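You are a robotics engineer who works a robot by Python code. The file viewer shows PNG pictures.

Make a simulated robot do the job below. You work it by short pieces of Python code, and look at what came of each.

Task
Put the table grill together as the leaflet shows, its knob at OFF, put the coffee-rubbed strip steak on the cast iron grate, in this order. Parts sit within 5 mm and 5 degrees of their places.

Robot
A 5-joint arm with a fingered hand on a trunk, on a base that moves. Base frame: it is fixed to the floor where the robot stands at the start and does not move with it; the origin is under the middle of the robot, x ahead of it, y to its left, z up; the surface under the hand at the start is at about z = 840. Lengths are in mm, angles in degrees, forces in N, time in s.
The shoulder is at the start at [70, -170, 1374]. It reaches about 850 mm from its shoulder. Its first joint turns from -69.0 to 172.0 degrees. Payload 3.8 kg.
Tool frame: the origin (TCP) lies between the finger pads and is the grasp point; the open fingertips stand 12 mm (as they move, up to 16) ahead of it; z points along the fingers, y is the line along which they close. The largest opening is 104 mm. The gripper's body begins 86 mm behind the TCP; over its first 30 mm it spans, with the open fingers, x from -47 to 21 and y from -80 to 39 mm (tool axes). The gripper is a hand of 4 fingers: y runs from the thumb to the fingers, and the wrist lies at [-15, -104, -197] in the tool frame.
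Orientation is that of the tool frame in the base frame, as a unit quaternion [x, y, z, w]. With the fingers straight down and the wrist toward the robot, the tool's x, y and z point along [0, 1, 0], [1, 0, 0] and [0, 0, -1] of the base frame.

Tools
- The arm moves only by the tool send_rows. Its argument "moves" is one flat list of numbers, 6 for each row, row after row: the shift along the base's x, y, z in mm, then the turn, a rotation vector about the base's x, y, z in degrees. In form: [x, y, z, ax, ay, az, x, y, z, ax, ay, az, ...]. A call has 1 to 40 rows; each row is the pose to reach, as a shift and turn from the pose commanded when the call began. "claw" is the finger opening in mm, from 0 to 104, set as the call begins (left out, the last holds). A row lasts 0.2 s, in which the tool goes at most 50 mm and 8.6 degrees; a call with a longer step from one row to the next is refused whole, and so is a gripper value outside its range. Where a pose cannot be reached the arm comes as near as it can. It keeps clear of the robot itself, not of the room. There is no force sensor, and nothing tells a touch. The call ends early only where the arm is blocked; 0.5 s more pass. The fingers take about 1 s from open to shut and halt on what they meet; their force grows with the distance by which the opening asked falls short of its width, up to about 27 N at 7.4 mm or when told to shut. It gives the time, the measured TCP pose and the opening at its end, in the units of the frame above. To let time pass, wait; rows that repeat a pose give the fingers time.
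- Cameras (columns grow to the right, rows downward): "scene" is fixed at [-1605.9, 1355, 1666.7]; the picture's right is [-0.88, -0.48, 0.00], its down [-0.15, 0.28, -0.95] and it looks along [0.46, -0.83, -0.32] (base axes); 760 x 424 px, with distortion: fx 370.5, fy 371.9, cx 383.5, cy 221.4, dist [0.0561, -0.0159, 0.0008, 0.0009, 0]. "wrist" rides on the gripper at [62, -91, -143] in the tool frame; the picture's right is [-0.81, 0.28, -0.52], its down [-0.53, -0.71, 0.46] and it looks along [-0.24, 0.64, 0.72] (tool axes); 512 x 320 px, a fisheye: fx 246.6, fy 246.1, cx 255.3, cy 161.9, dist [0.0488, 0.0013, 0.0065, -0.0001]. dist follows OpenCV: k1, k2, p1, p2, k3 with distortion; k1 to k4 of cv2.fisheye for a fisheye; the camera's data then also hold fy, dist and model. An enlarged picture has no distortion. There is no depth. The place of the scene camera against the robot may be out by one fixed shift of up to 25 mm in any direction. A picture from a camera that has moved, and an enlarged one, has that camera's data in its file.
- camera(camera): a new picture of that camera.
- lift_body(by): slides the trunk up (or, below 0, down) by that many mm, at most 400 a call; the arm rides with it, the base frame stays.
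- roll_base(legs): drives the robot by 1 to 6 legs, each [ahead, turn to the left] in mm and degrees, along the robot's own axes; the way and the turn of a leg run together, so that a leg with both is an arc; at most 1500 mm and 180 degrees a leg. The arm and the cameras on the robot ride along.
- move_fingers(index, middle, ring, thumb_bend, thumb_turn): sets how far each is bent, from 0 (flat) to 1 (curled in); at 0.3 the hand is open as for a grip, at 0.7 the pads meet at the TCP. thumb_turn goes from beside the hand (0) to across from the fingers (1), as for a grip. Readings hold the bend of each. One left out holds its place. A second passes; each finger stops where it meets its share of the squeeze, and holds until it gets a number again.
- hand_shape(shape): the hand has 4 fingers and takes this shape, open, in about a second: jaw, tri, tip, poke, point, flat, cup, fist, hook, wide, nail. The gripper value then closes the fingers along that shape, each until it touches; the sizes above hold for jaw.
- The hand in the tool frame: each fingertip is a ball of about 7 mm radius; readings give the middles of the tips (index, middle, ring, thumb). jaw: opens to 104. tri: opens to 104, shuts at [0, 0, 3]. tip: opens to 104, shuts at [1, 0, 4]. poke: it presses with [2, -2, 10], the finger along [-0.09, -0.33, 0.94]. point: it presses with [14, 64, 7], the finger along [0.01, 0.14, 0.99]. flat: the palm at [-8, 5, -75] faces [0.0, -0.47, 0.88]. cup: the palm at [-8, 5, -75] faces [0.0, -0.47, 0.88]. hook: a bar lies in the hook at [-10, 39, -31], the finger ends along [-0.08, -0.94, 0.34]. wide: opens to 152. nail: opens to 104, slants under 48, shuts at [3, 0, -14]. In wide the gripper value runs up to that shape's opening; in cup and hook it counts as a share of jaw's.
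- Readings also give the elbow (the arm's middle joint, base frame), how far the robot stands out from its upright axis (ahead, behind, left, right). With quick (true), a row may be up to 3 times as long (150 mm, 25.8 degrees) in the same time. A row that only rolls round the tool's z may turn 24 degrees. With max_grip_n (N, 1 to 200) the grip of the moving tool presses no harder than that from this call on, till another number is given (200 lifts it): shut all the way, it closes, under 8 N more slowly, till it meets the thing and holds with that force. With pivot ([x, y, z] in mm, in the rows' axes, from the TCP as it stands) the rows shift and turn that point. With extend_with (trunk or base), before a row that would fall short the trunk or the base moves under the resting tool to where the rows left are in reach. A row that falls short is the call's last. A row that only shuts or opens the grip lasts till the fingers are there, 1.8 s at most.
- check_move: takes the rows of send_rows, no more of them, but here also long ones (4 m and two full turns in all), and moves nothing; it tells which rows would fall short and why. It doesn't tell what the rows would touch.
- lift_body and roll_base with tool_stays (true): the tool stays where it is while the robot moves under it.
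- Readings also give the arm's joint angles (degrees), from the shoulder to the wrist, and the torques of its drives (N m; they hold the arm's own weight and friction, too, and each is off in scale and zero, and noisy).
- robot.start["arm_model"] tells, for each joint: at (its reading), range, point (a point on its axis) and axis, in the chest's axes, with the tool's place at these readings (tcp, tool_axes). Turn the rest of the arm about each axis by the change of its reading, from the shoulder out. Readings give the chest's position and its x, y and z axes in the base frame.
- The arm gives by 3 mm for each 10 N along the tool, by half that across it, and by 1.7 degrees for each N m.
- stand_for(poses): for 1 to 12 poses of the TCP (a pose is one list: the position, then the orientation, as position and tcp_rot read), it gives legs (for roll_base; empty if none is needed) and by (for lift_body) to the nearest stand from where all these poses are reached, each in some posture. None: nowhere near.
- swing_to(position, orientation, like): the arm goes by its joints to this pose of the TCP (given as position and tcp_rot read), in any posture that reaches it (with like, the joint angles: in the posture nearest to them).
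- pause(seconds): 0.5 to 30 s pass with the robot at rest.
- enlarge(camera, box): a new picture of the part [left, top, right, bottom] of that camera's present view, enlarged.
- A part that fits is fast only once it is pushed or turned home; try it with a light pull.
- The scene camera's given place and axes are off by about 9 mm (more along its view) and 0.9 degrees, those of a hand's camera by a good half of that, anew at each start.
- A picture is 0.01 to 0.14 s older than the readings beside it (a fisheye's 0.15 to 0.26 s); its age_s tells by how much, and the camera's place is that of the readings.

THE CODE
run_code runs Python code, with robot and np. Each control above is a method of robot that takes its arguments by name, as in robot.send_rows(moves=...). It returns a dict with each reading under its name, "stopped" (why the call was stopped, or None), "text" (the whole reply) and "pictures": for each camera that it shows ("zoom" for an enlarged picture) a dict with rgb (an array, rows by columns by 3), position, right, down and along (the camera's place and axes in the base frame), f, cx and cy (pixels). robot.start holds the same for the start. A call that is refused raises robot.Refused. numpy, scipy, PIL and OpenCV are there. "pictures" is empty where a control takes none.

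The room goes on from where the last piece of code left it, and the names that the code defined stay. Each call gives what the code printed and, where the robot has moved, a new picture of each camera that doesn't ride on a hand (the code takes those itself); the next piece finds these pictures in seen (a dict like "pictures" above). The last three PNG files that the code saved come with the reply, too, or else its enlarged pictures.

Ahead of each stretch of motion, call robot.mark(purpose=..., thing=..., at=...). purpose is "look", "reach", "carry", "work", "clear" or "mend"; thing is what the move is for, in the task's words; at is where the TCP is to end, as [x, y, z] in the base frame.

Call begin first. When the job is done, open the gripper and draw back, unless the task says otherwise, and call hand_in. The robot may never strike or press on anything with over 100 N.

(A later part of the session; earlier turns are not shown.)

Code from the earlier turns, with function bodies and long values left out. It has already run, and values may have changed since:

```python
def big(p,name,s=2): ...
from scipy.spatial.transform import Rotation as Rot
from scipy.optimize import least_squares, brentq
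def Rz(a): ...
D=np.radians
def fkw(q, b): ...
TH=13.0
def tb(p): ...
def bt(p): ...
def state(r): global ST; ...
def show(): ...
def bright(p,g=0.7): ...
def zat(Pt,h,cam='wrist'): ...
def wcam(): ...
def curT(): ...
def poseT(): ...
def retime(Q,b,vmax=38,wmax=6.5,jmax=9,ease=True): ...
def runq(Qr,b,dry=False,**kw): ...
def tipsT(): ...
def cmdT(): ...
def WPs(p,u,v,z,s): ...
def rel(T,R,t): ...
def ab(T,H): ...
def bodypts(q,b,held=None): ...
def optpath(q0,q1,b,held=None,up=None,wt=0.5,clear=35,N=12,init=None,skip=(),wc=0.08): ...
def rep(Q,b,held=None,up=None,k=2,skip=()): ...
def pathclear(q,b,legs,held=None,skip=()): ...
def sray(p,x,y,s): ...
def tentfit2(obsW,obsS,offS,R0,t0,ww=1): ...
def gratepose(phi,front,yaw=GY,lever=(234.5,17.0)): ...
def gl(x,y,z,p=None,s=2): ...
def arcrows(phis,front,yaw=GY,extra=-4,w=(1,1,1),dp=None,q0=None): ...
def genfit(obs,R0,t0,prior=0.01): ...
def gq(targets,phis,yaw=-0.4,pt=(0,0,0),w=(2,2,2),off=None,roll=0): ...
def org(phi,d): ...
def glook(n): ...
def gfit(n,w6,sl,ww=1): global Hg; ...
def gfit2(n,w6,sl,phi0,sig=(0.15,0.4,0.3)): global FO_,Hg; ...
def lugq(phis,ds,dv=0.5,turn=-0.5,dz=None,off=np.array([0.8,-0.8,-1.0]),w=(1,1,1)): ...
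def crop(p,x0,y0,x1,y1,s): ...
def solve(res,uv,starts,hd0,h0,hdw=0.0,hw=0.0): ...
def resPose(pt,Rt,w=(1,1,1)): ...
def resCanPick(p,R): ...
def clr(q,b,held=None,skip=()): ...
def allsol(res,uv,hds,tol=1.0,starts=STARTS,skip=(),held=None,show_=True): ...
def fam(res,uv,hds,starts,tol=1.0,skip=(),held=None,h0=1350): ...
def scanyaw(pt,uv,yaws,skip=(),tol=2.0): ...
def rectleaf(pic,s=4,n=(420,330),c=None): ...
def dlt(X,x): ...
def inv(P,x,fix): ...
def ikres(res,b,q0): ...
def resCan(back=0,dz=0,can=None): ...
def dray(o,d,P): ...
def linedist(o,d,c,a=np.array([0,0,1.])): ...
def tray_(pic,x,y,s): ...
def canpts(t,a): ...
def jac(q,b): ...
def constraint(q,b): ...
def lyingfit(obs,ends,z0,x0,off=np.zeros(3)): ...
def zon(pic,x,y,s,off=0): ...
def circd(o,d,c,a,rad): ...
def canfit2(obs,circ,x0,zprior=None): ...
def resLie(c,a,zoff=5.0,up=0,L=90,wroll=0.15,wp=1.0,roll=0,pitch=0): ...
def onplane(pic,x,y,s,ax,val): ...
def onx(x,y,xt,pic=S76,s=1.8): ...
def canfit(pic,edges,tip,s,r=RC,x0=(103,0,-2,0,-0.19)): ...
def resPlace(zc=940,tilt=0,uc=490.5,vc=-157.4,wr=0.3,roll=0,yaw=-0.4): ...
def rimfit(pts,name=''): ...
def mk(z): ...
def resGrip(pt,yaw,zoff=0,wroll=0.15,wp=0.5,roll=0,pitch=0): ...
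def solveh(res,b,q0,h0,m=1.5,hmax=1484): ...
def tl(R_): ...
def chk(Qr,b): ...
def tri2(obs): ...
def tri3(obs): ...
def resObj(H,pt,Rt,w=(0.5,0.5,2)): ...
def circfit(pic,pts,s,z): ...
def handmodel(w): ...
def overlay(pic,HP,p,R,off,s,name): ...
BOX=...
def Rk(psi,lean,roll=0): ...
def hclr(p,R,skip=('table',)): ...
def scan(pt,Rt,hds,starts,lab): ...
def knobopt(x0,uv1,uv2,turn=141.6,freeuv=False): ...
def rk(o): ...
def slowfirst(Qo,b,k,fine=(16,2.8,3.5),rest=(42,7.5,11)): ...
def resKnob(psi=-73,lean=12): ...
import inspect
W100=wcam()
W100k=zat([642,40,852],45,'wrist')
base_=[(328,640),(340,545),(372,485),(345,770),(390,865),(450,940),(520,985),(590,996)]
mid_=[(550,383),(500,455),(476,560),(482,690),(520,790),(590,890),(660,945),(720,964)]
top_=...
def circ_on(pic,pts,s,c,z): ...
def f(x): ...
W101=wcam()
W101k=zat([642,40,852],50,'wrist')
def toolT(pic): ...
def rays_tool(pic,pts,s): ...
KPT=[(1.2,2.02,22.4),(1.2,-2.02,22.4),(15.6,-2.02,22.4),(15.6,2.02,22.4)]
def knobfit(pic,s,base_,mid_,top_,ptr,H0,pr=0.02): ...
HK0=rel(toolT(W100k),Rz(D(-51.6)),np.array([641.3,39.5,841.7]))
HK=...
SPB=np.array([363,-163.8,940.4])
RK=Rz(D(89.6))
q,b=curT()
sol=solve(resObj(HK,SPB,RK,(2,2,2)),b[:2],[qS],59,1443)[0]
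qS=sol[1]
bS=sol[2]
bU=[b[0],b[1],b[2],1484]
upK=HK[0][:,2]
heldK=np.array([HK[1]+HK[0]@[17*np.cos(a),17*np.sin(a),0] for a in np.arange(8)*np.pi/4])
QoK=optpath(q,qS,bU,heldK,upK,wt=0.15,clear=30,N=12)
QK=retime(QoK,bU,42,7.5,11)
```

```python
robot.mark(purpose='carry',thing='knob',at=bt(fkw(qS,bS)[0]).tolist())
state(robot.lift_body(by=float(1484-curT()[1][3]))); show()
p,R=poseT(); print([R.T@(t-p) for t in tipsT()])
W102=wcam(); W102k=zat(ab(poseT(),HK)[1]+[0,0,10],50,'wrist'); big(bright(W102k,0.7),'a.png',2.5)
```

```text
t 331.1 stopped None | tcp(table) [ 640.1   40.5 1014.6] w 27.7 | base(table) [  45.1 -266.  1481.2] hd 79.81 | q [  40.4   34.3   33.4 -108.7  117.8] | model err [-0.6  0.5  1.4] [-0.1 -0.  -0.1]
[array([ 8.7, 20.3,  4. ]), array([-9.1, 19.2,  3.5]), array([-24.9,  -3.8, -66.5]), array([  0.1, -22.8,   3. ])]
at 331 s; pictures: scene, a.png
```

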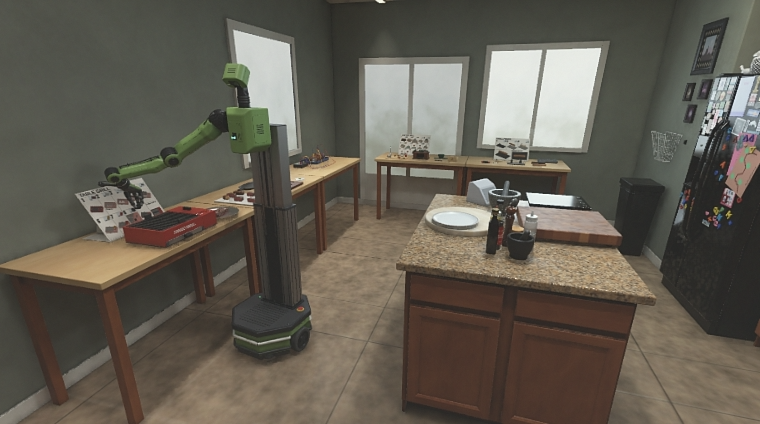

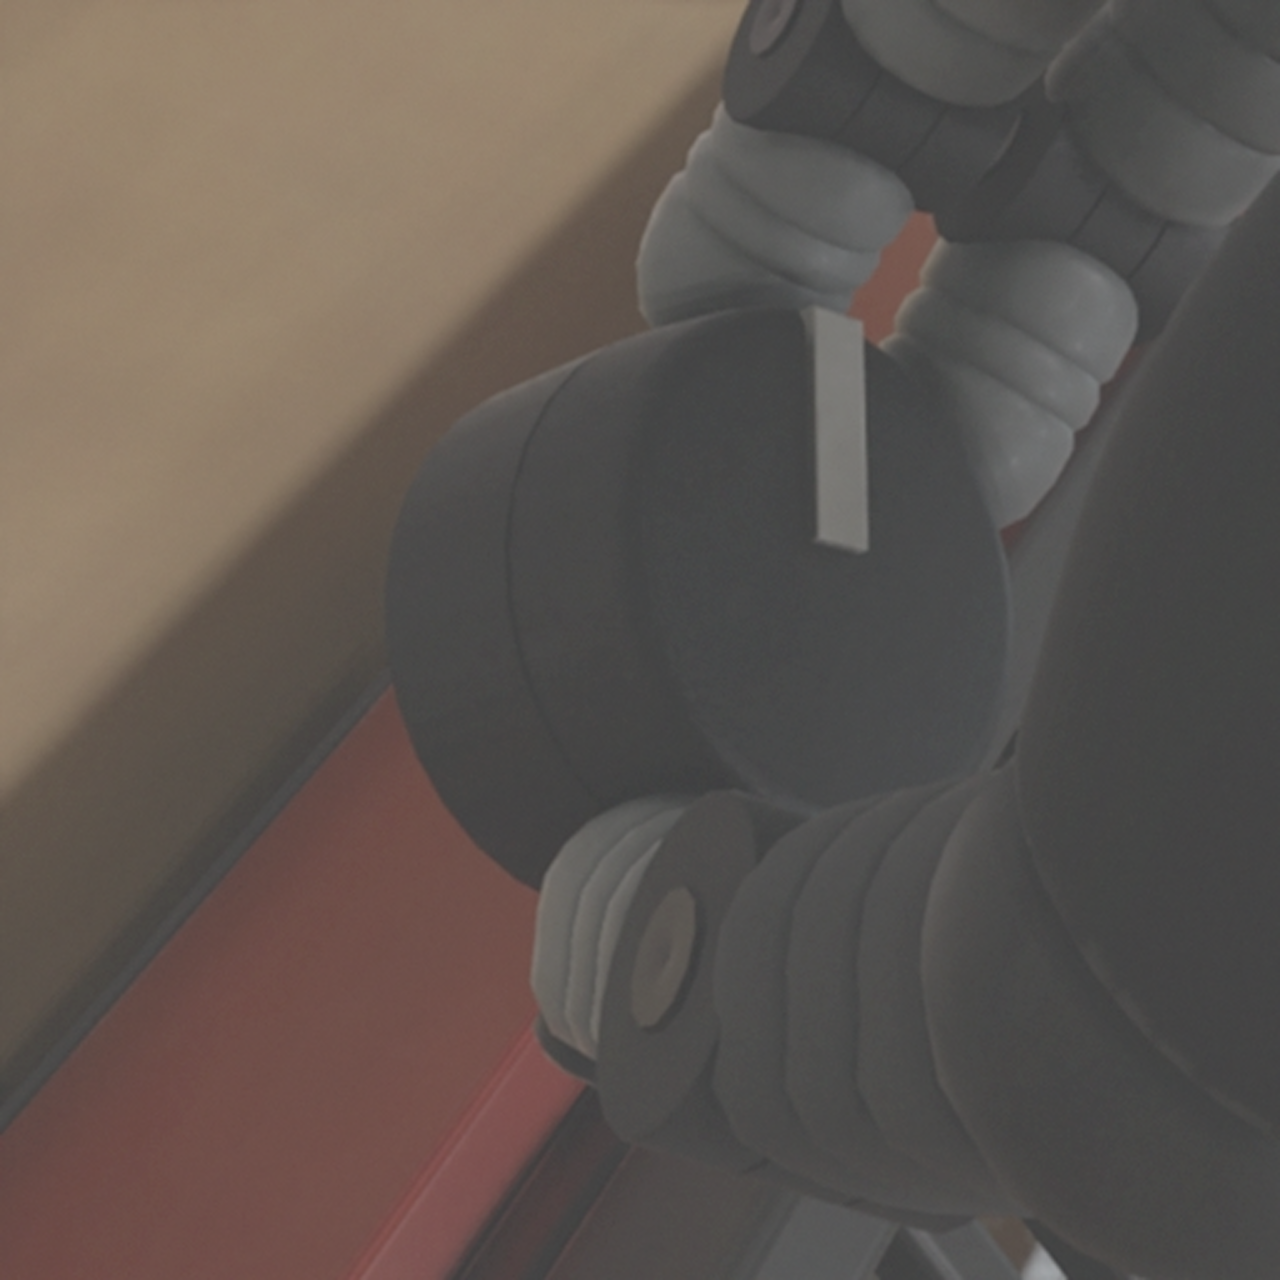

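```python
HK2=knobfit(W102k,2.5,[(386,600),(397,515),(430,447),(393,690),(425,775),(470,840),(535,887)],[(585,360),(540,415),(511,500),(511,610),(535,700),(565,765),(600,808)],[(632,530),(645,390),(700,328),(765,307),(925,375),(975,455),(1005,555),(1012,650),(997,745),(700,722),(770,795)],[(817,541),(868,550),(863,321),(815,307)],HK)
q,b=curT()
sol=solve(resObj(HK2,SPB,RK,(2,2,2)),b[:2],[qS],59,1443)[0]; print(sol[0],sol[1],sol[2]); qS=sol[1]; bS=sol[2]
QoK=optpath(q,qS,b,heldK,HK2[0][:,2],wt=0.15,clear=30,N=12)
rep(QoK,b,heldK,HK2[0][:,2],k=4)
QK=retime(QoK,b,42,7.5,11); runq(QK,b,True)
```

```text
rms 0.32 d rot [-1.5  0.5  0. ] d t [-0.2  1.6 -1.3] | world [641.7  40.5 998.3] [-51.4   0.2  -1.5]
6.689514431105968e-14 [-44.3  18.5 130.8 -49.7   5.9] [np.float64(45.12680019308503), np.float64(-265.9680655724168), np.float64(60.61101374776711), np.float64(1458.7282544223456)]
[40, 34, 33, -109, 118] [640, 41, 1016] clr 47(39) self 231 tilt 2
[32, 33, 49, -103, 104] [638, 68, 1003] clr 37(39) self 214 tilt 5
[23, 32, 64, -98, 91] [623, 90, 997] clr 31(39) self 200 tilt 8
[14, 32, 78, -91, 78] [596, 101, 996] clr 30(40) self 191 tilt 8
[5, 31, 92, -85, 66] [555, 99, 995] clr 31(40) self 188 tilt 7
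[-5, 30, 104, -78, 53] [504, 88, 998] clr 34(40) self 177 tilt 6
[-15, 29, 116, -71, 41] [449, 69, 1004] clr 40(39) self 153 tilt 5
[-24, 27, 125, -64, 29] [394, 39, 1009] clr 32(36) self 123 tilt 5
[-34, 23, 130, -57, 17] [347, -3, 1006] clr 26(41) self 91 tilt 5
[-44, 18, 131, -50, 6] [314, -65, 979] clr 20(40) self 73 tilt 0
24 rows: every row is in reach
at 331 s; pictures: scene
```

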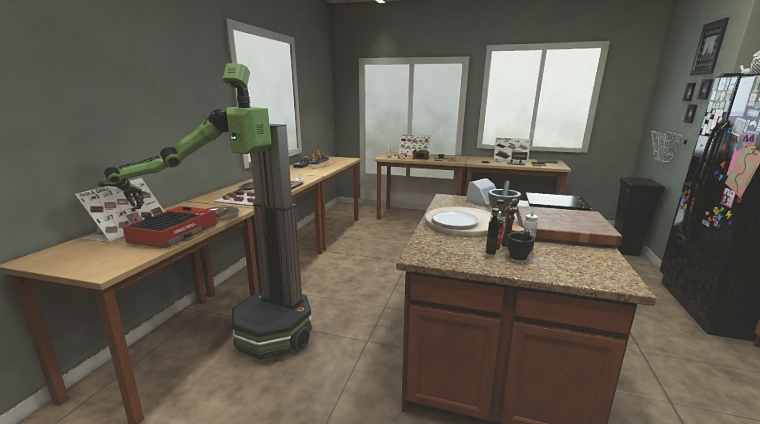

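```python
for pic,pp in ((W101k,[(772,613),(823,627),(820,396),(770,380)]),(W102k,[(817,541),(868,550),(863,321),(815,307)])):
    print([np.round(HK[0].T@(o+d*(((HK[1]+HK[0][:,2]*22.4)-o)@HK[0][:,2])/(d@HK[0][:,2])-HK[1]),1).tolist() for o,d in rays_tool(pic,pp,2.5)])
HKm=(Rot.from_matrix([HK[0],HK2[0]]).mean().as_matrix(),(HK[1]+HK2[1])/2)
sol=solve(resObj(HKm,SPB,RK,(2,2,2)),b[:2],[qS],59,1443)[0]; print(sol[0],sol[1],sol[2]); qS=sol[1]; bS=sol[2]
QoK=optpath(q,qS,b,heldK,HKm[0][:,2],wt=0.15,clear=30,N=12)
print(min(clr(q_,b,heldK)[0] for q_ in QoK)); pathclear(qS,b,[[0,bS[2]-b[2]]],heldK)
QK=retime(QoK,b,42,7.5,11)
if runq(QK,b):
    q,b=curT(); pathclear(q,b,[[0,bS[2]-b[2]]],heldK)
    print(ab(poseT(),HKm)[1], fkw(q,[b[0],b[1],bS[2],b[3]])[0], fkw(qS,bS)[0])
    robot.pause(seconds=0.5) if False else None
    W103=wcam(); big(bright(W103,0.7),'a.png',2.5)
```

```text
[[1.1, 1.8, 22.4], [1.2, -2.3, 22.4], [15.5, -2.0, 22.4], [15.4, 2.1, 22.4]]
[[3.0, 0.7, 22.4], [3.4, -3.4, 22.4], [17.9, -3.0, 22.4], [17.7, 1.0, 22.4]]
1.68912481533731e-13 [-43.5  17.2 132.3 -51.8   3.4] [np.float64(45.12680019308503), np.float64(-265.9680655724168), np.float64(59.600938506627756), np.float64(1451.7237936994811)]
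26.443379319949287
leg clear 48 arm clear 14 at step 10 end [  45.1 -266.    59.6] base u range 45 45
t 336.3 stopped None | tcp(table) [309.3 -59.  986.6] w 25.0 | base(table) [  44.6 -265.9 1480.2] hd 79.81 | q [-43.3  17.  132.3 -51.6   3.1] | model err [-0.6  1.4 -0.2] [-0.1  0.  -0.2]
leg clear 48 arm clear 14 at step 11 end [  44.6 -265.9   59.6] base u range 45 45
[307.6 -59.2 969.7] [ 364.7 -161.6  986.4] [ 364.7 -164.   957.3]
at 336 s; pictures: scene, a.png
```

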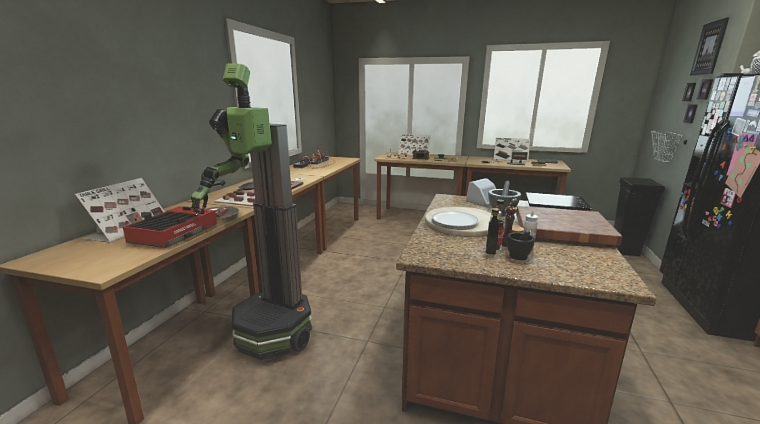

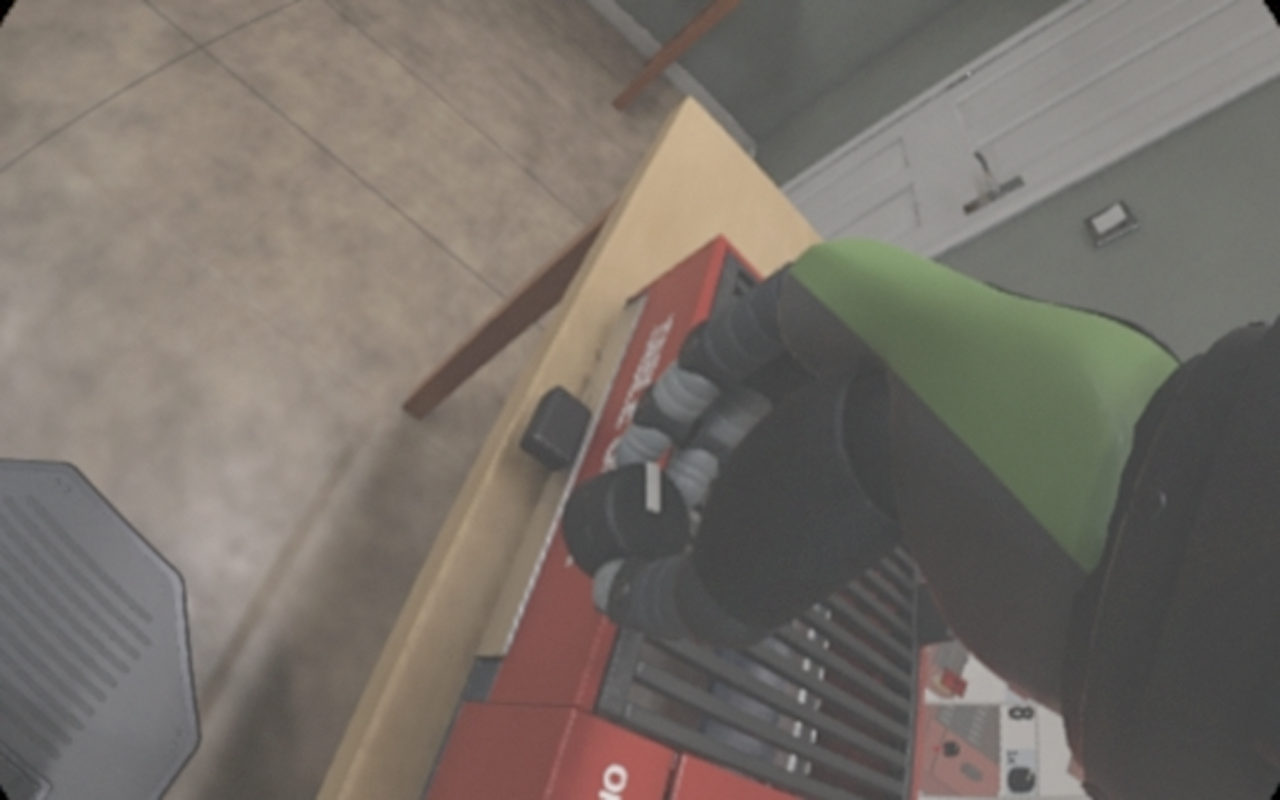

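```python
p,R=poseT(); print([R.T@(t-p) for t in tipsT()])
r=robot.camera(camera='wrist'); print(r.keys()); print(r['text'][:700])
W103k=zat(ab(poseT(),HK)[1]+[0,0,10],50,'wrist'); big(bright(W103k,0.7),'a.png',2.5)
for pic in (W100k,W101k,W102k,W103k): print(pic['tool'][1].T@(np.array(pic['position'])-pic['tool'][0]))
```

```text
[array([ 8.7, 20.3,  4. ]), array([-8.7, 18.5,  4.5]), array([-24.9,  -3.8, -66.5]), array([  0.1, -22.8,   3. ])]
dict_keys(['stopped', 'text', 'taken', 'pictures'])
taken
[  61.8  -90.7 -143.1]
[  61.4  -90.4 -142.2]
[  62.   -90.4 -143.3]
[  63.2  -91.  -143. ]
at 336 s; pictures: a.png
```

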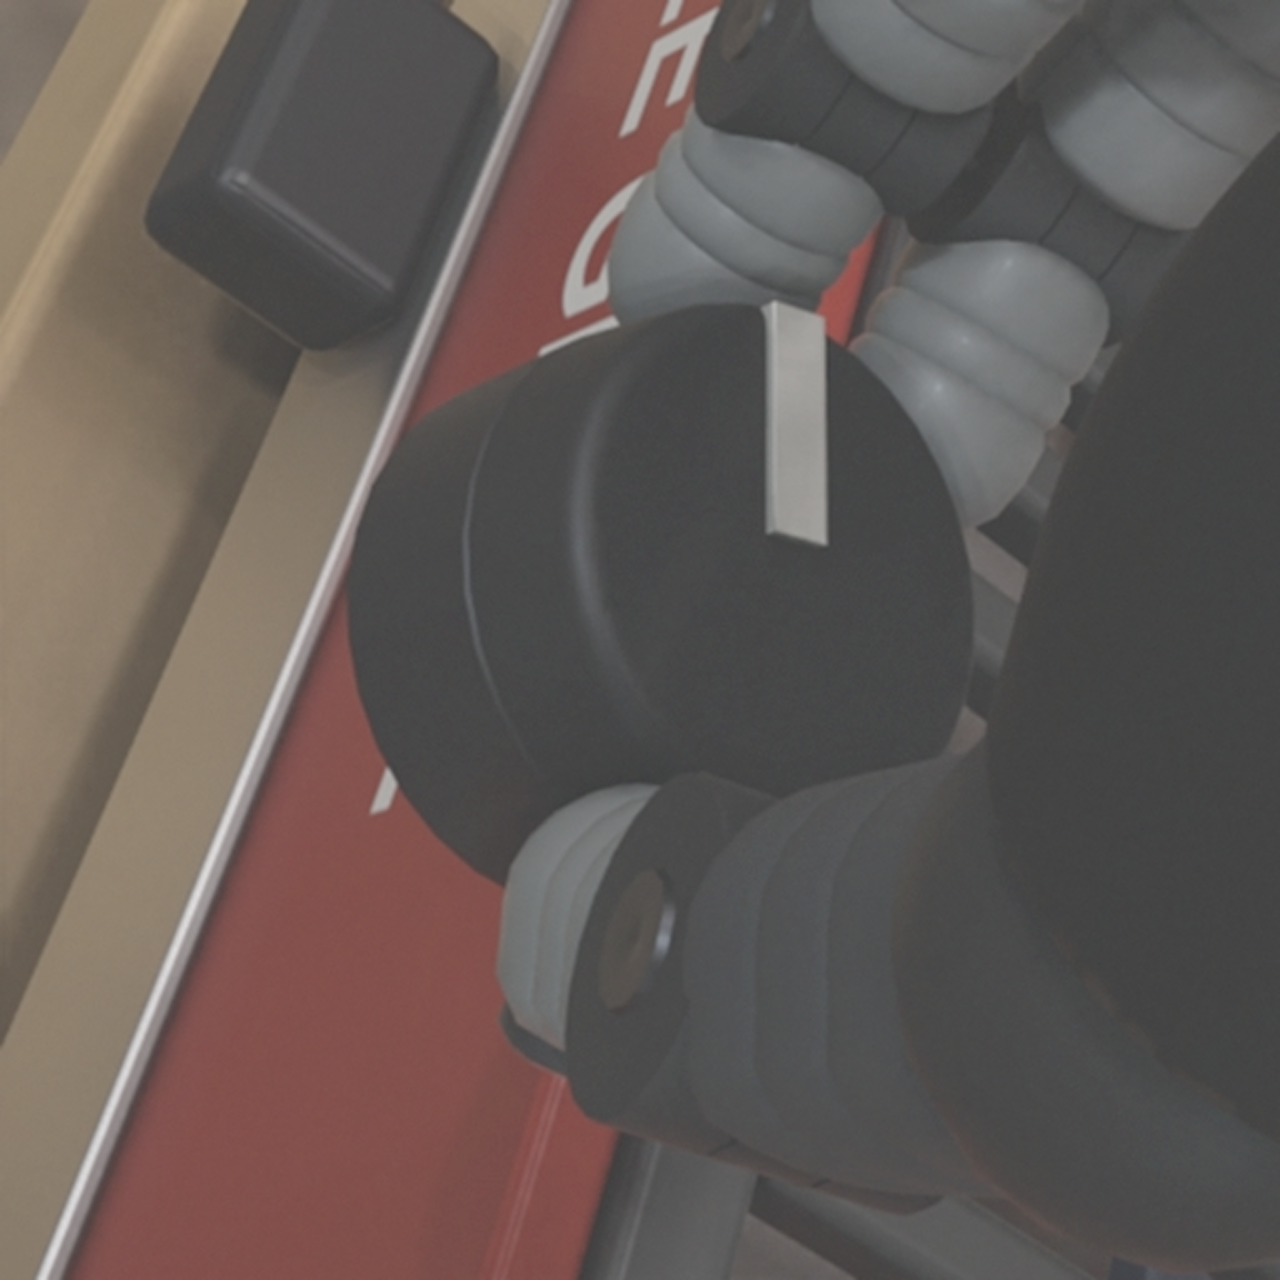

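```python
WL=[v for k,v in list(globals().items()) if isinstance(v,dict) and k.startswith('W') and 'tool' in v and 'rgb' in v and np.asarray(v['rgb']).shape[:2]==(320,512) and 'dist' in v]
print(len(WL))
def camR(p): return np.array([p['right'],p['down'],p['along']]).T
Rs=Rot.from_matrix([w['tool'][1].T@camR(w) for w in WL]); Rm=Rs.mean(); dev=np.degrees((Rm.inv()*Rs).magnitude()); ok=dev<0.6
Rm=Rs[ok].mean().as_matrix(); tm=np.median([w['tool'][1].T@(np.array(w['position'])-w['tool'][0]) for w in WL],axis=0); print(np.median(dev),tm)
def fixtool(full,*zs):
    U,_,Vt=np.linalg.svd(camR(full)@Rm.T); R=U@Vt; T=(np.array(full['position'])-R@tm,R)
    for p in (full,)+zs: p['tool']=T
for a_,b_ in ((W100,W100k),(W101,W101k),(W102,W102k),(W103,W103k)):
    print(np.array(a_['position'])-np.array(b_['position'])); fixtool(a_,b_)
O1=([(330,680),(343,580),(378,508),(350,800),(395,890),(450,950)],[(528,437),(483,510),(461,620),(470,740),(500,815),(540,870)],[(583,600),(605,470),(660,402),(725,383),(870,450),(925,520),(958,610),(965,720),(950,815)],[(772,613),(823,627),(820,396),(770,380)])
O2=([(386,600),(397,515),(430,447),(393,690),(425,775),(470,840),(535,887)],[(585,360),(540,415),(511,500),(511,610),(535,700),(565,765),(600,808)],[(632,530),(645,390),(700,328),(765,307),(925,375),(975,455),(1005,555),(1012,650),(997,745),(700,722),(770,795)],[(817,541),(868,550),(863,321),(815,307)])
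O3=([(347,600),(356,525),(385,460),(355,675),(385,760),(435,835),(500,884)],[(540,365),(495,420),(468,510),(468,610),(490,690),(520,750),(555,795)],[(582,530),(600,390),(660,322),(730,303),(885,380),(935,455),(965,550),(972,640),(958,725),(620,690)],[(773,532),(828,545),(824,318),(775,301)])
HKs=[knobfit(p_,2.5,*O,HKm) for p_,O in ((W101k,O1),(W102k,O2),(W103k,O3))]
```

```text
43
0.10917690336373642 [  61.8  -91.3 -143. ]
[0. 0. 0.]
[0. 0. 0.]
[0. 0. 0.]
[0. 0. 0.]
rms 0.23 d rot [ 0.7 -0.3  0. ] d t [ 0.6 -1.6 -0.2] | world [641.2  42.1 840.4] [-51.6  -0.3   0. ]
rms 0.32 d rot [-0.6  0.2  0.1] d t [ 0.1  0.1 -0.2] | world [641.7  40.5 998.3] [-51.4   0.2  -1.5]
rms 0.29 d rot [-2.1 -0.2 -0.9] d t [0.1 1.2 1.4] | world [306.7 -58.1 968. ] [109.   -0.5  -2.3]
at 336 s; pictures: none, as the robot has not moved
```

```python
HKc=HKs[2]
q,b=curT()
for w in (2,0.3):
    s_=solve(resObj(HKc,SPB,RK,(w,w,2)),b[:2],[qS],59,1451,hw=0.03)[0]; print(s_[0],s_[1],np.array(s_[2]),Rot.from_matrix(ab(s_[3:5],HKc)[0]).as_euler('ZYX',degrees=True))
for hd in (59,59.5,60,60.5):
    p_,R_=fkw(q,[b[0],b[1],hd,b[3]])[:2]; Ro,to=ab((p_,R_),HKc); print(hd,to,Rot.from_matrix(Ro).as_euler('ZYX',degrees=True))
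```

```text
5.707539510220123e-13 [-47.   24.2 133.1 -50.7  13.8] [  44.6 -265.9   63.5 1451. ] [89.6  0.  -0. ]
1.2811776330400677e-13 [-47.   24.2 133.1 -50.7  13.8] [  44.6 -265.9   63.5 1451. ] [89.6  0.  -0. ]
59 [ 364.6 -163.6  968. ] [88.2 -0.5 -2.3]
59.5 [ 363.7 -160.8  968. ] [88.7 -0.5 -2.3]
60 [ 362.8 -158.   968. ] [89.2 -0.5 -2.3]
60.5 [ 361.8 -155.3  968. ] [89.7 -0.5 -2.3]
at 336 s; pictures: none, as the robot has not moved
```

```python
state(robot.roll_base(legs=[[0,float(62.5-b[2])]])); show()
p,R=poseT(); print([R.T@(t-p) for t in tipsT()])
W104=wcam(); W104k=zat((ab(poseT(),HK)[1]+[0,0,10]+SPB)/2,70,'wrist'); fixtool(W104,W104k); big(bright(W104k,0.7),'a.png',2.5)
```

```text
t 337.6 stopped None | tcp(table) [ 360.2 -150.2  986.8] w 25.0 | base(table) [  44.6 -266.3 1480.2] hd 62.20 | q [-43.6  17.1 132.3 -51.5   3.3] | model err [-1.5  0.2 -1.1] [-0.  0.  0.]
[array([ 8.7, 20.3,  4. ]), array([-8.7, 18.5,  4.5]), array([-24.9,  -3.8, -66.5]), array([  0.1, -22.8,   3. ])]
at 338 s; pictures: scene, a.png
```

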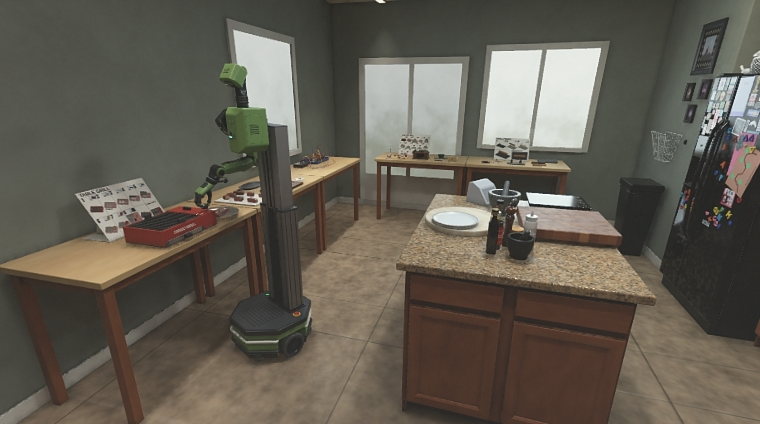

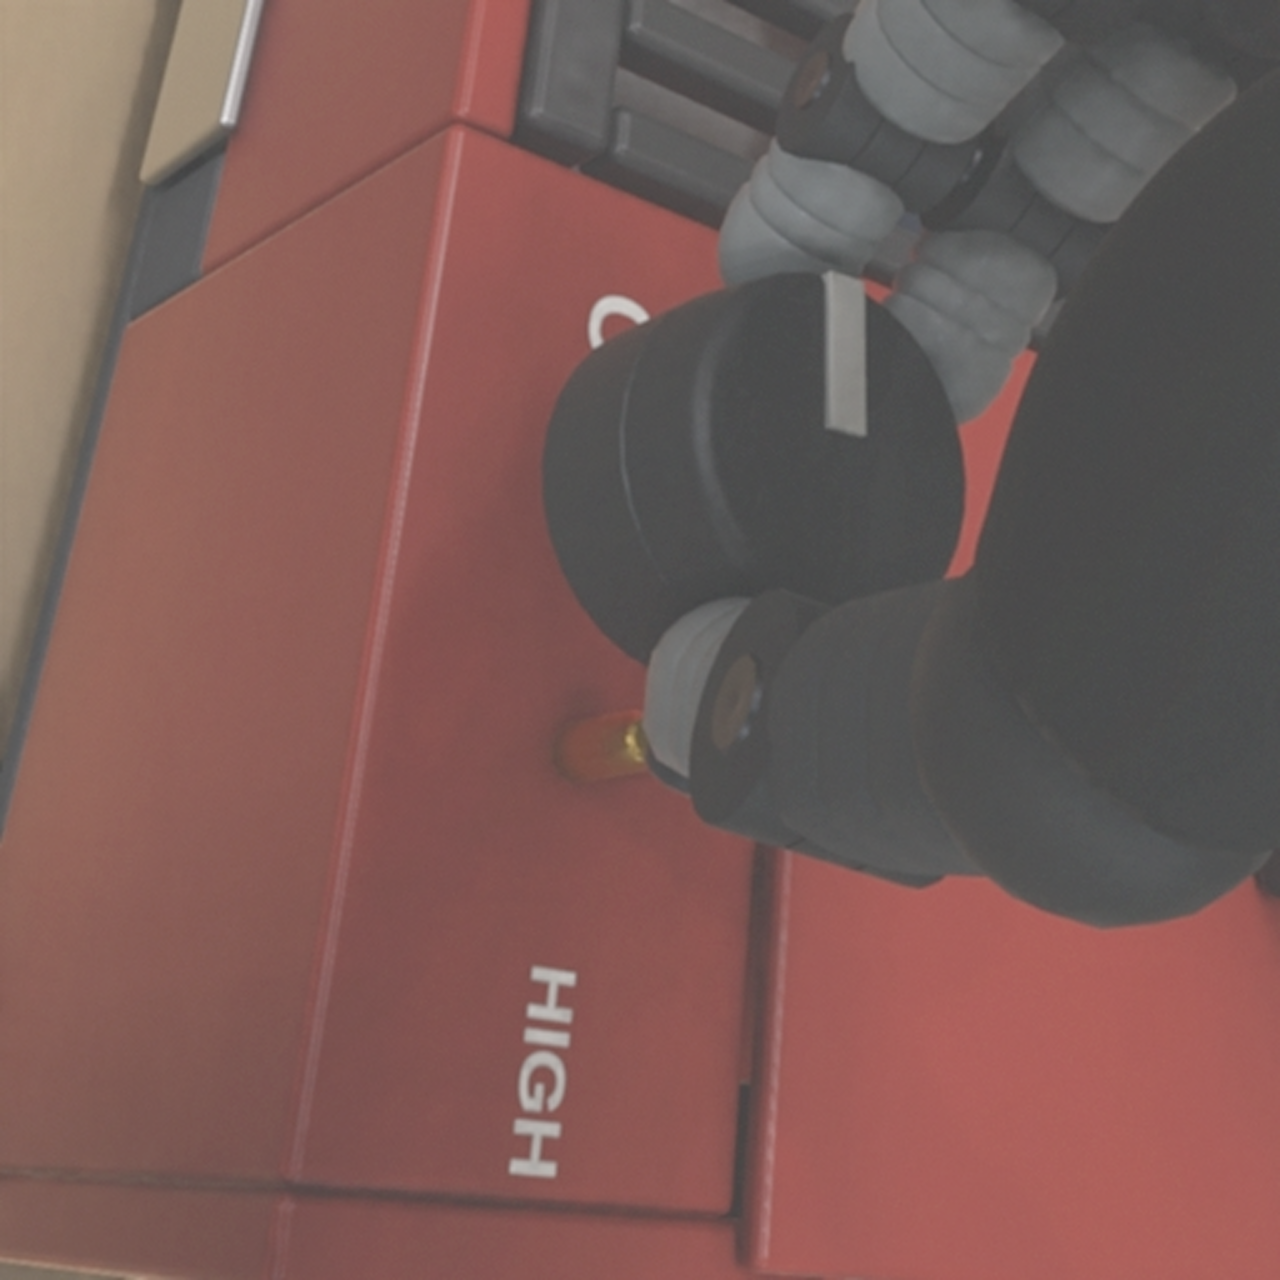

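```python
W105=wcam(); W105k=zat((ab(poseT(),HK)[1]+[0,0,10]+SPB)/2,70,'wrist'); W105s=zat(SPB+[0,0,5],20,'wrist'); W105n=zat(ab(poseT(),HK)[1]+[0,0,10],45,'wrist'); fixtool(W105,W105k,W105s,W105n)
print(np.abs(np.asarray(W105k['rgb']).astype(float)-np.asarray(W104k['rgb'])).mean(), toolT(W105)[0], toolT(W104)[0])
big(bright(W105s,0.7),'a.png',2.5); big(bright(W105n,0.7),'b.png',2.5)
print(WPs(W104k,588,750,940.4,2.5))
```

```text
2.994561513264974 [ 357.6 -150.9  984.7] [ 357.6 -150.9  984.7]
[ 365.  -168.4  940.4]
at 338 s; pictures: a.png, b.png
```

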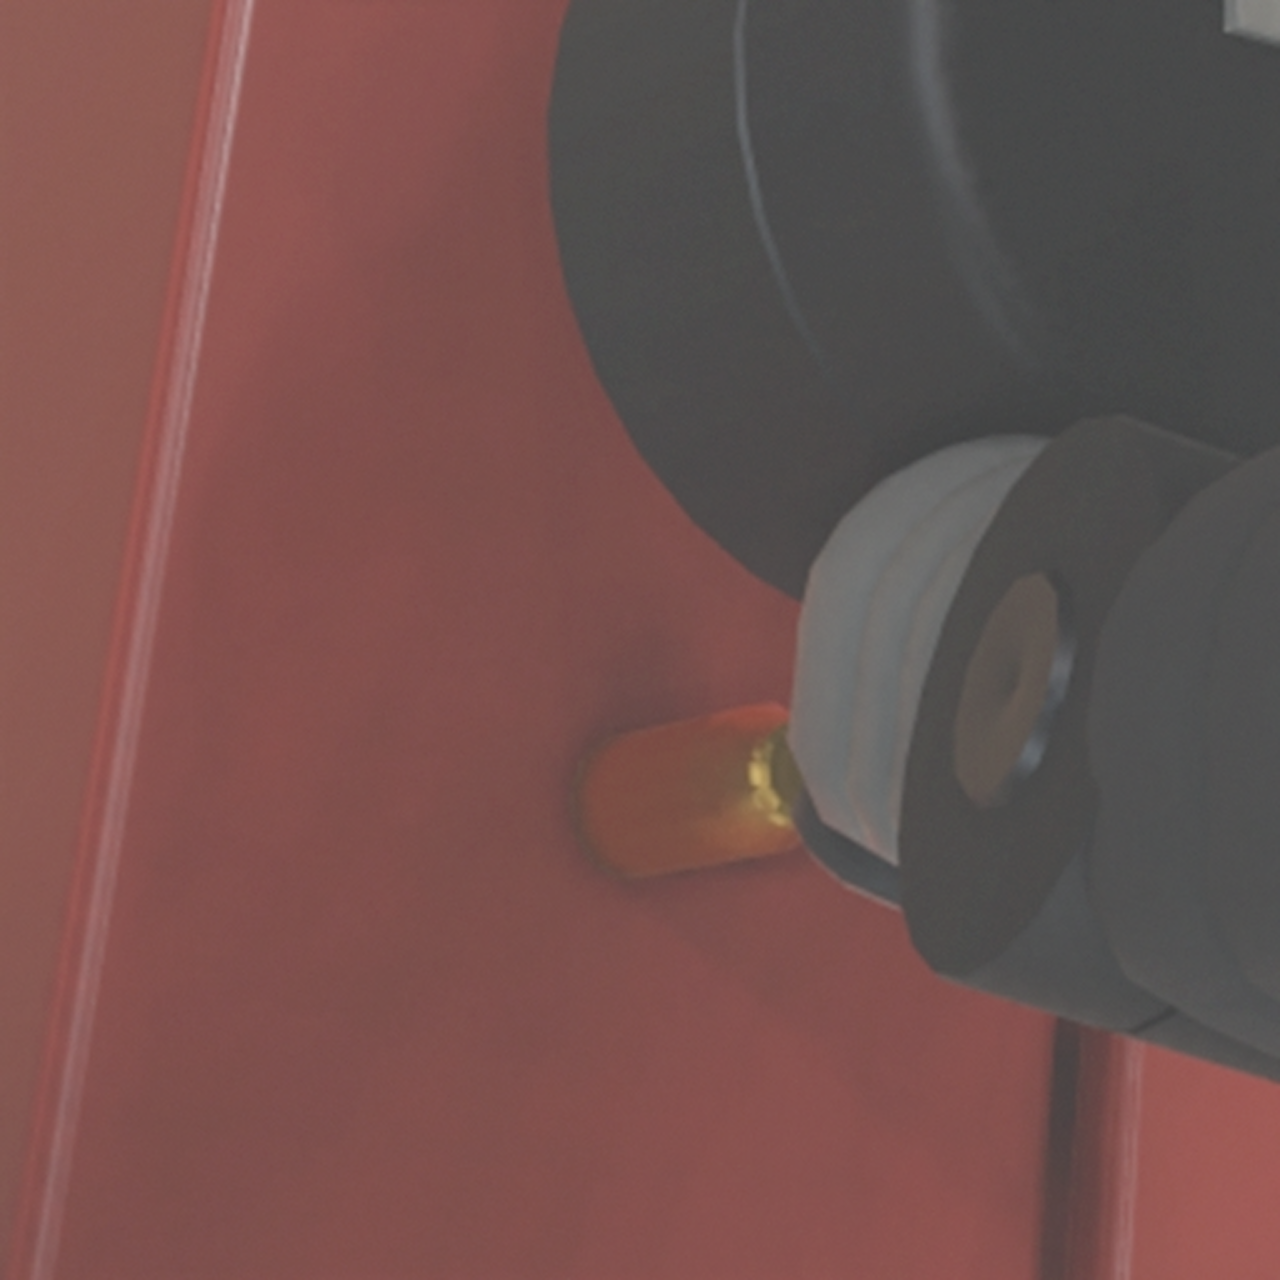

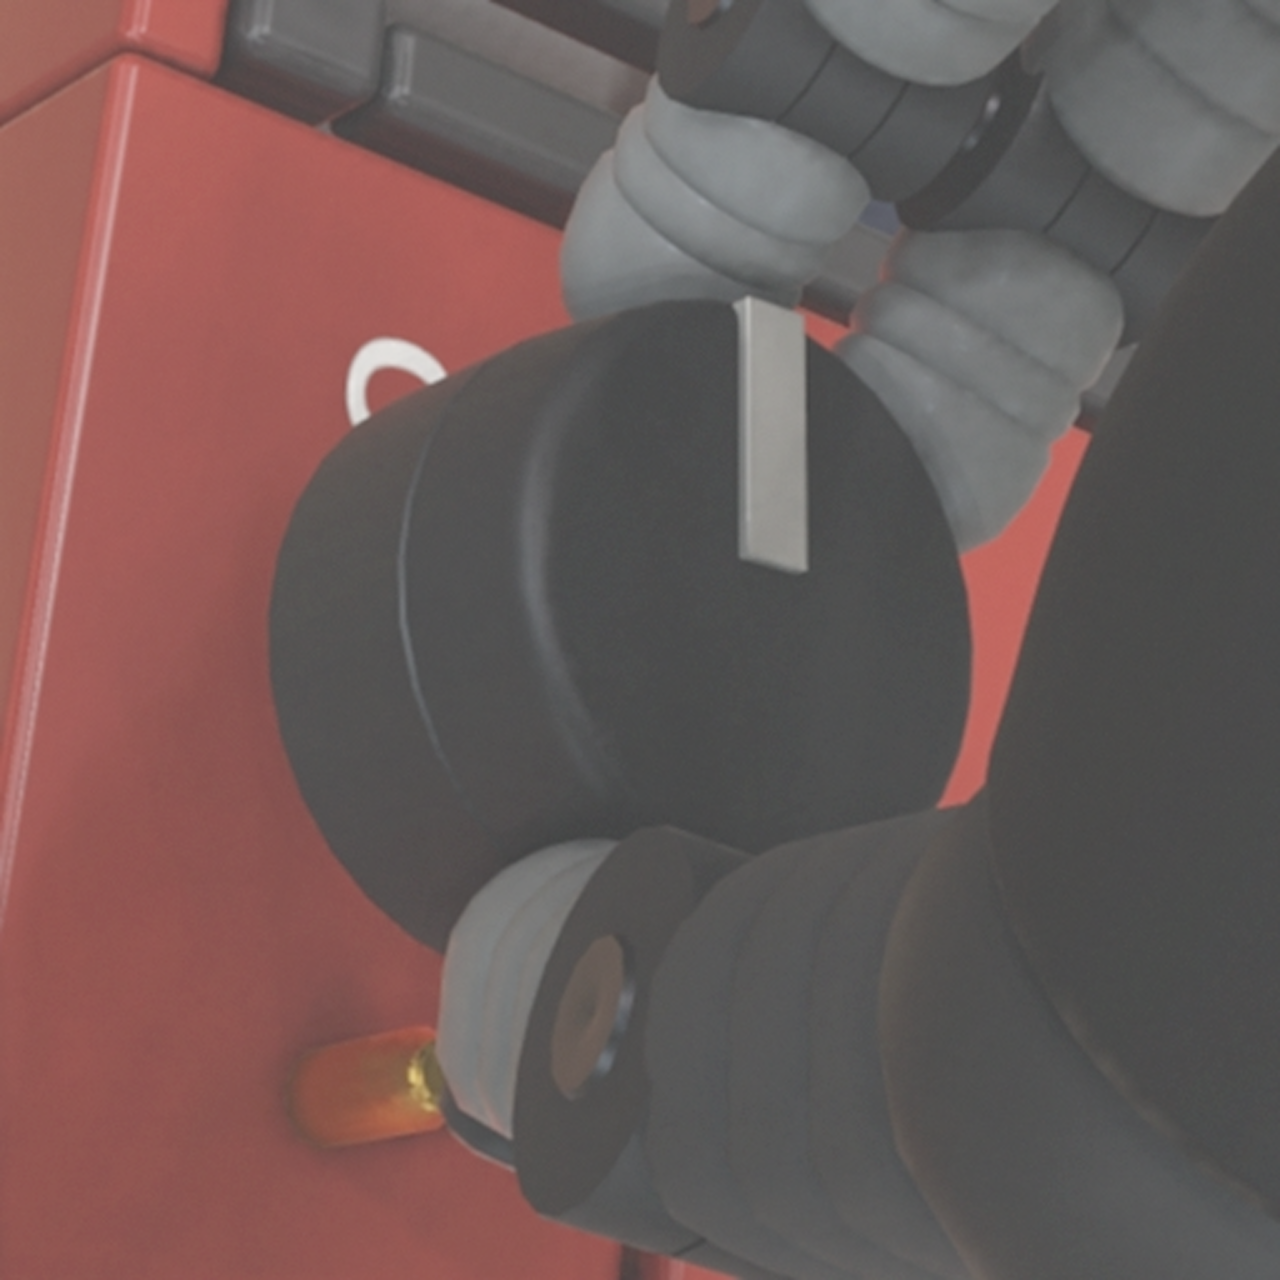

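```python
O5=([(268,625),(277,555),(310,475),(275,700),(300,790),(350,875),(400,925),(443,955)],[(470,375),(430,440),(403,550),(407,640),(430,735),(465,800)],[(530,560),(548,420),(615,325),(700,299),(875,380),(930,460),(962,560),(972,670),(955,765),(560,720),(600,790)],[(746,557),(808,571),(803,314),(749,296)])
HK5=knobfit(W105n,2.5,*O5,HKc)
print(HK5[1],HKc[1])
sb=[(583,800),(600,750),(630,877),(592,845)]
for z in (938.4,939.4,940.4):
    P=np.array([WPs(W105s,x,y,z,2.5)[:2] for x,y in sb]); 
    sil=[sray(W105s,x,y,2.5) for x,y in [(640,729),(760,706),(660,875),(780,852)]]
    def f(c): return np.r_[np.linalg.norm(P-c[:2],axis=1)-c[2],[abs(np.cross(np.r_[d[:2]/np.linalg.norm(d[:2]),0],np.r_[c[:2]-o[:2],0])[2])-c[2] for o,d in sil]]
    S=least_squares(f,[364,-167,4]); print(z,S.x,S.fun)
    print('   corners',WPs(W104k,458,124,z,2.5),WPs(W104k,293,1183,z,2.5),WPs(W104k,737,1213,z,2.5),'HIGH',WPs(W104k,533,966,z,2.5),WPs(W104k,510,1173,z,2.5))
print(toolT(W103)[0],BOX)
```

```text
rms 0.30 d rot [-0.4 -1.5  1.4] d t [ 0.1  0.1 -0.5] | world [ 356.2 -149.4  966.9] [92.7 -1.9 -2.5]
[ 5.   1.1 17.2] [ 4.9  1.  17.8]
938.4 [ 365.6 -168.4    3. ] [-0.   0.   0.   0.   0.1 -0.1 -0.  -0. ]
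   corners [ 341.5 -104.7  938.4] [ 339.9 -207.9  938.4] [ 389.2 -208.7  938.4] HIGH [ 362.3 -188.7  938.4] [ 361.9 -206.2  938.4]
939.4 [ 364.9 -168.6    2.9] [-0.   0.   0.   0.   0.1 -0.1 -0.  -0. ]
   corners [ 341.  -105.3  939.4] [ 339.4 -207.9  939.4] [ 388.4 -208.7  939.4] HIGH [ 361.6 -188.8  939.4] [ 361.3 -206.3  939.4]
940.4 [ 364.2 -168.8    2.9] [-0.   0.   0.   0.   0.1 -0.1 -0.  -0. ]
   corners [ 340.4 -105.9  940.4] [ 338.8 -207.8  940.4] [ 387.5 -208.7  940.4] HIGH [ 360.9 -188.9  940.4] [ 360.6 -206.3  940.4]
[308.2 -59.  986.3] {'table': ([305, -2500, 780], [932, 565, 841.5]), 'wall': ([938, -3000, 0], [1100, 3000, 2500]), 'body': ([339, -213, 840], [599, 187, 943.7]), 'lugB': ([579, 17, 940], [592, 63, 963]), 'lugF': ([348, 17, 940], [361, 63, 963]), 'handle': ([468, -165, 940], [518, -147, 962]), 'spindle': ([358, -169, 940], [368, -159, 955]), 'plate': ([345, -520, 840], [615, -245, 885]), 'board': ([340, -1000, 840], [712, -632, 885])}
at 338 s; pictures: none, as the robot has not moved
```

```python
o,d=sray(W105s,800,772,2.5)[:2]; s_=((np.array([364.9,-168.6])-o[:2])@d[:2])/(d[:2]@d[:2]); print('spindle top',o+s_*d)
HKf=(Rot.from_matrix([HK5[0],HKc[0],HK5[0]]).mean().as_matrix(),(HK5[1]+HKc[1])/2+[0,-0.3,-0.3])
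q,b=curT()
Tp=toolT(W105); Rk_,tk_=ab(Tp,HKf); print('knob in pic',tk_,Rot.from_matrix(Rk_).as_euler('ZYX',degrees=True))
sp_pic=np.array([365.0,-168.6,939.2]); dK=sp_pic-tk_; print(dK)
Tm=fkw(q,b)[:2]; Rm_,tm_=ab(Tm,HKf); print('knob in model',tm_,Rot.from_matrix(Rm_).as_euler('ZYX',degrees=True))
tgtK=tm_+dK; RKt=Rz(D(89.3))
for w in (2,0.5,0.2):
    qq,bb,e=solveh(resObj(HKf,tgtK,RKt,(w,w,1)),b,q,1452); Ro,to=ab(fkw(qq,bb)[:2],HKf); print(w,qq,np.array(bb),e,to,Rot.from_matrix(Ro).as_euler('ZYX',degrees=True))
for h in (1445,1450,1455,1460):
    bb=[b[0],b[1],b[2],h]; qq=ikres(resObj(HKf,tgtK,RKt,(0.2,0.2,0.2)),bb,q); qq=qq[0] if isinstance(qq,tuple) else qq
    Ro,to=ab(fkw(qq,bb)[:2],HKf); print(h,qq,to,Rot.from_matrix(Ro).as_euler('ZYX',degrees=True))
```

```text
spindle top [ 364.9 -168.6  950.6]
knob in pic [ 356.1 -149.8  966.9] [92.2 -1.4 -2.3]
[  8.9 -18.8 -27.7]
knob in model [ 357.3 -148.5  967.9] [92.2 -1.4 -2.4]
2 [-43.8  19.4 126.2 -47.8   9. ] [  44.6 -266.3   62.2 1484. ] 0.8394803060030316 [ 366.1 -167.4  940.1] [88.7 -0.  -0.3]
0.5 [-43.9  19.4 126.1 -47.5   8.4] [  44.6 -266.3   62.2 1484. ] 0.30066117526871083 [ 366.2 -167.4  940.1] [89.2 -0.  -0.6]
0.2 [-43.9  19.4 126.1 -47.4   8.3] [  44.6 -266.3   62.2 1484. ] 0.1240050248761777 [ 366.2 -167.4  940.1] [89.3 -0.  -0.6]
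1445 [-45.6  23.4 134.2 -53.9  12.7] [ 366.2 -167.4  940.1] [89.  -0.1 -0.6]
1450 [-45.4  22.8 133.2 -53.1  12.1] [ 366.2 -167.4  940.1] [89.  -0.1 -0.6]
1455 [-45.2  22.3 132.2 -52.3  11.5] [ 366.2 -167.4  940.1] [89.  -0.1 -0.5]
1460 [-45.   21.7 131.1 -51.5  11. ] [ 366.2 -167.4  940.1] [89.  -0.1 -0.5]
at 338 s; pictures: none, as the robot has not moved
```

```python
def kq(tg,q0,b,H=None,Rt=None):
    r_=ikres(resObj(HKf if H is None else H,tg,RKt if Rt is None else Rt,(0.2,0.2,0.2)),b,q0); return r_[0] if isinstance(r_,tuple) else r_
Qk=[]; q0=q
for s,dz in ((0.35,25),(0.8,20),(1,16.5),(1,16.5)):
    tg=np.r_[tm_[:2]+dK[:2]*s,tgtK[2]+dz]; Rt=Rot.from_rotvec(Rot.from_matrix(RKt@Rm_.T).as_rotvec()*s).as_matrix()@Rm_
    q0=kq(tg,q0,b,Rt=Rt); Qk.append(q0)
print(np.array(Qk)); print(cmdT(),Tm[0])
robot.mark(purpose='carry',thing='knob',at=bt(fkw(kq(tgtK,q0,b),b)[0]).tolist())
if runq(np.array(Qk),b):
    p,R=poseT(); print([R.T@(t-p) for t in tipsT()]); print(ab(poseT(),HKf)[1],ab(fkw(*curT())[:2],HKf)[1],tgtK)
    W106=wcam(); W106n=zat(ab(poseT(),HK)[1]+[0,0,3],45,'wrist'); W106k=zat(ab(poseT(),HK)[1]+[0,0,-10],75,'wrist'); fixtool(W106,W106n,W106k); big(bright(W106n,0.7),'a.png',2.5); big(bright(W106k,0.7),'b.png',2.5)
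```

```text
[[-44.1  18.7 131.9 -51.5   6. ]
 [-44.6  20.7 131.  -51.2   9.3]
 [-44.8  21.4 130.4 -50.9  10.6]
 [-44.8  21.4 130.4 -50.9  10.6]]
[ 359.5 -149.   986.1] [ 358.8 -149.6  985.7]
t 338.6 stopped None | tcp(table) [ 368.7 -168.4  973.3] w 25.0 | base(table) [  44.5 -265.7 1480.2] hd 62.20 | q [-44.9  21.2 130.1 -50.4  10.5] | model err [-1.3  0.4 -0.3] [0.1 0.1 0. ]
[array([ 8.7, 20.3,  4. ]), array([-8.7, 18.5,  4.5]), array([-24.9,  -3.8, -66.5]), array([ -0.1, -21. ,   3.5])]
[ 366.7 -167.7  955.5] [ 365.4 -166.9  955.2] [ 366.2 -167.4  940.1]
at 339 s; pictures: scene, a.png, b.png
```

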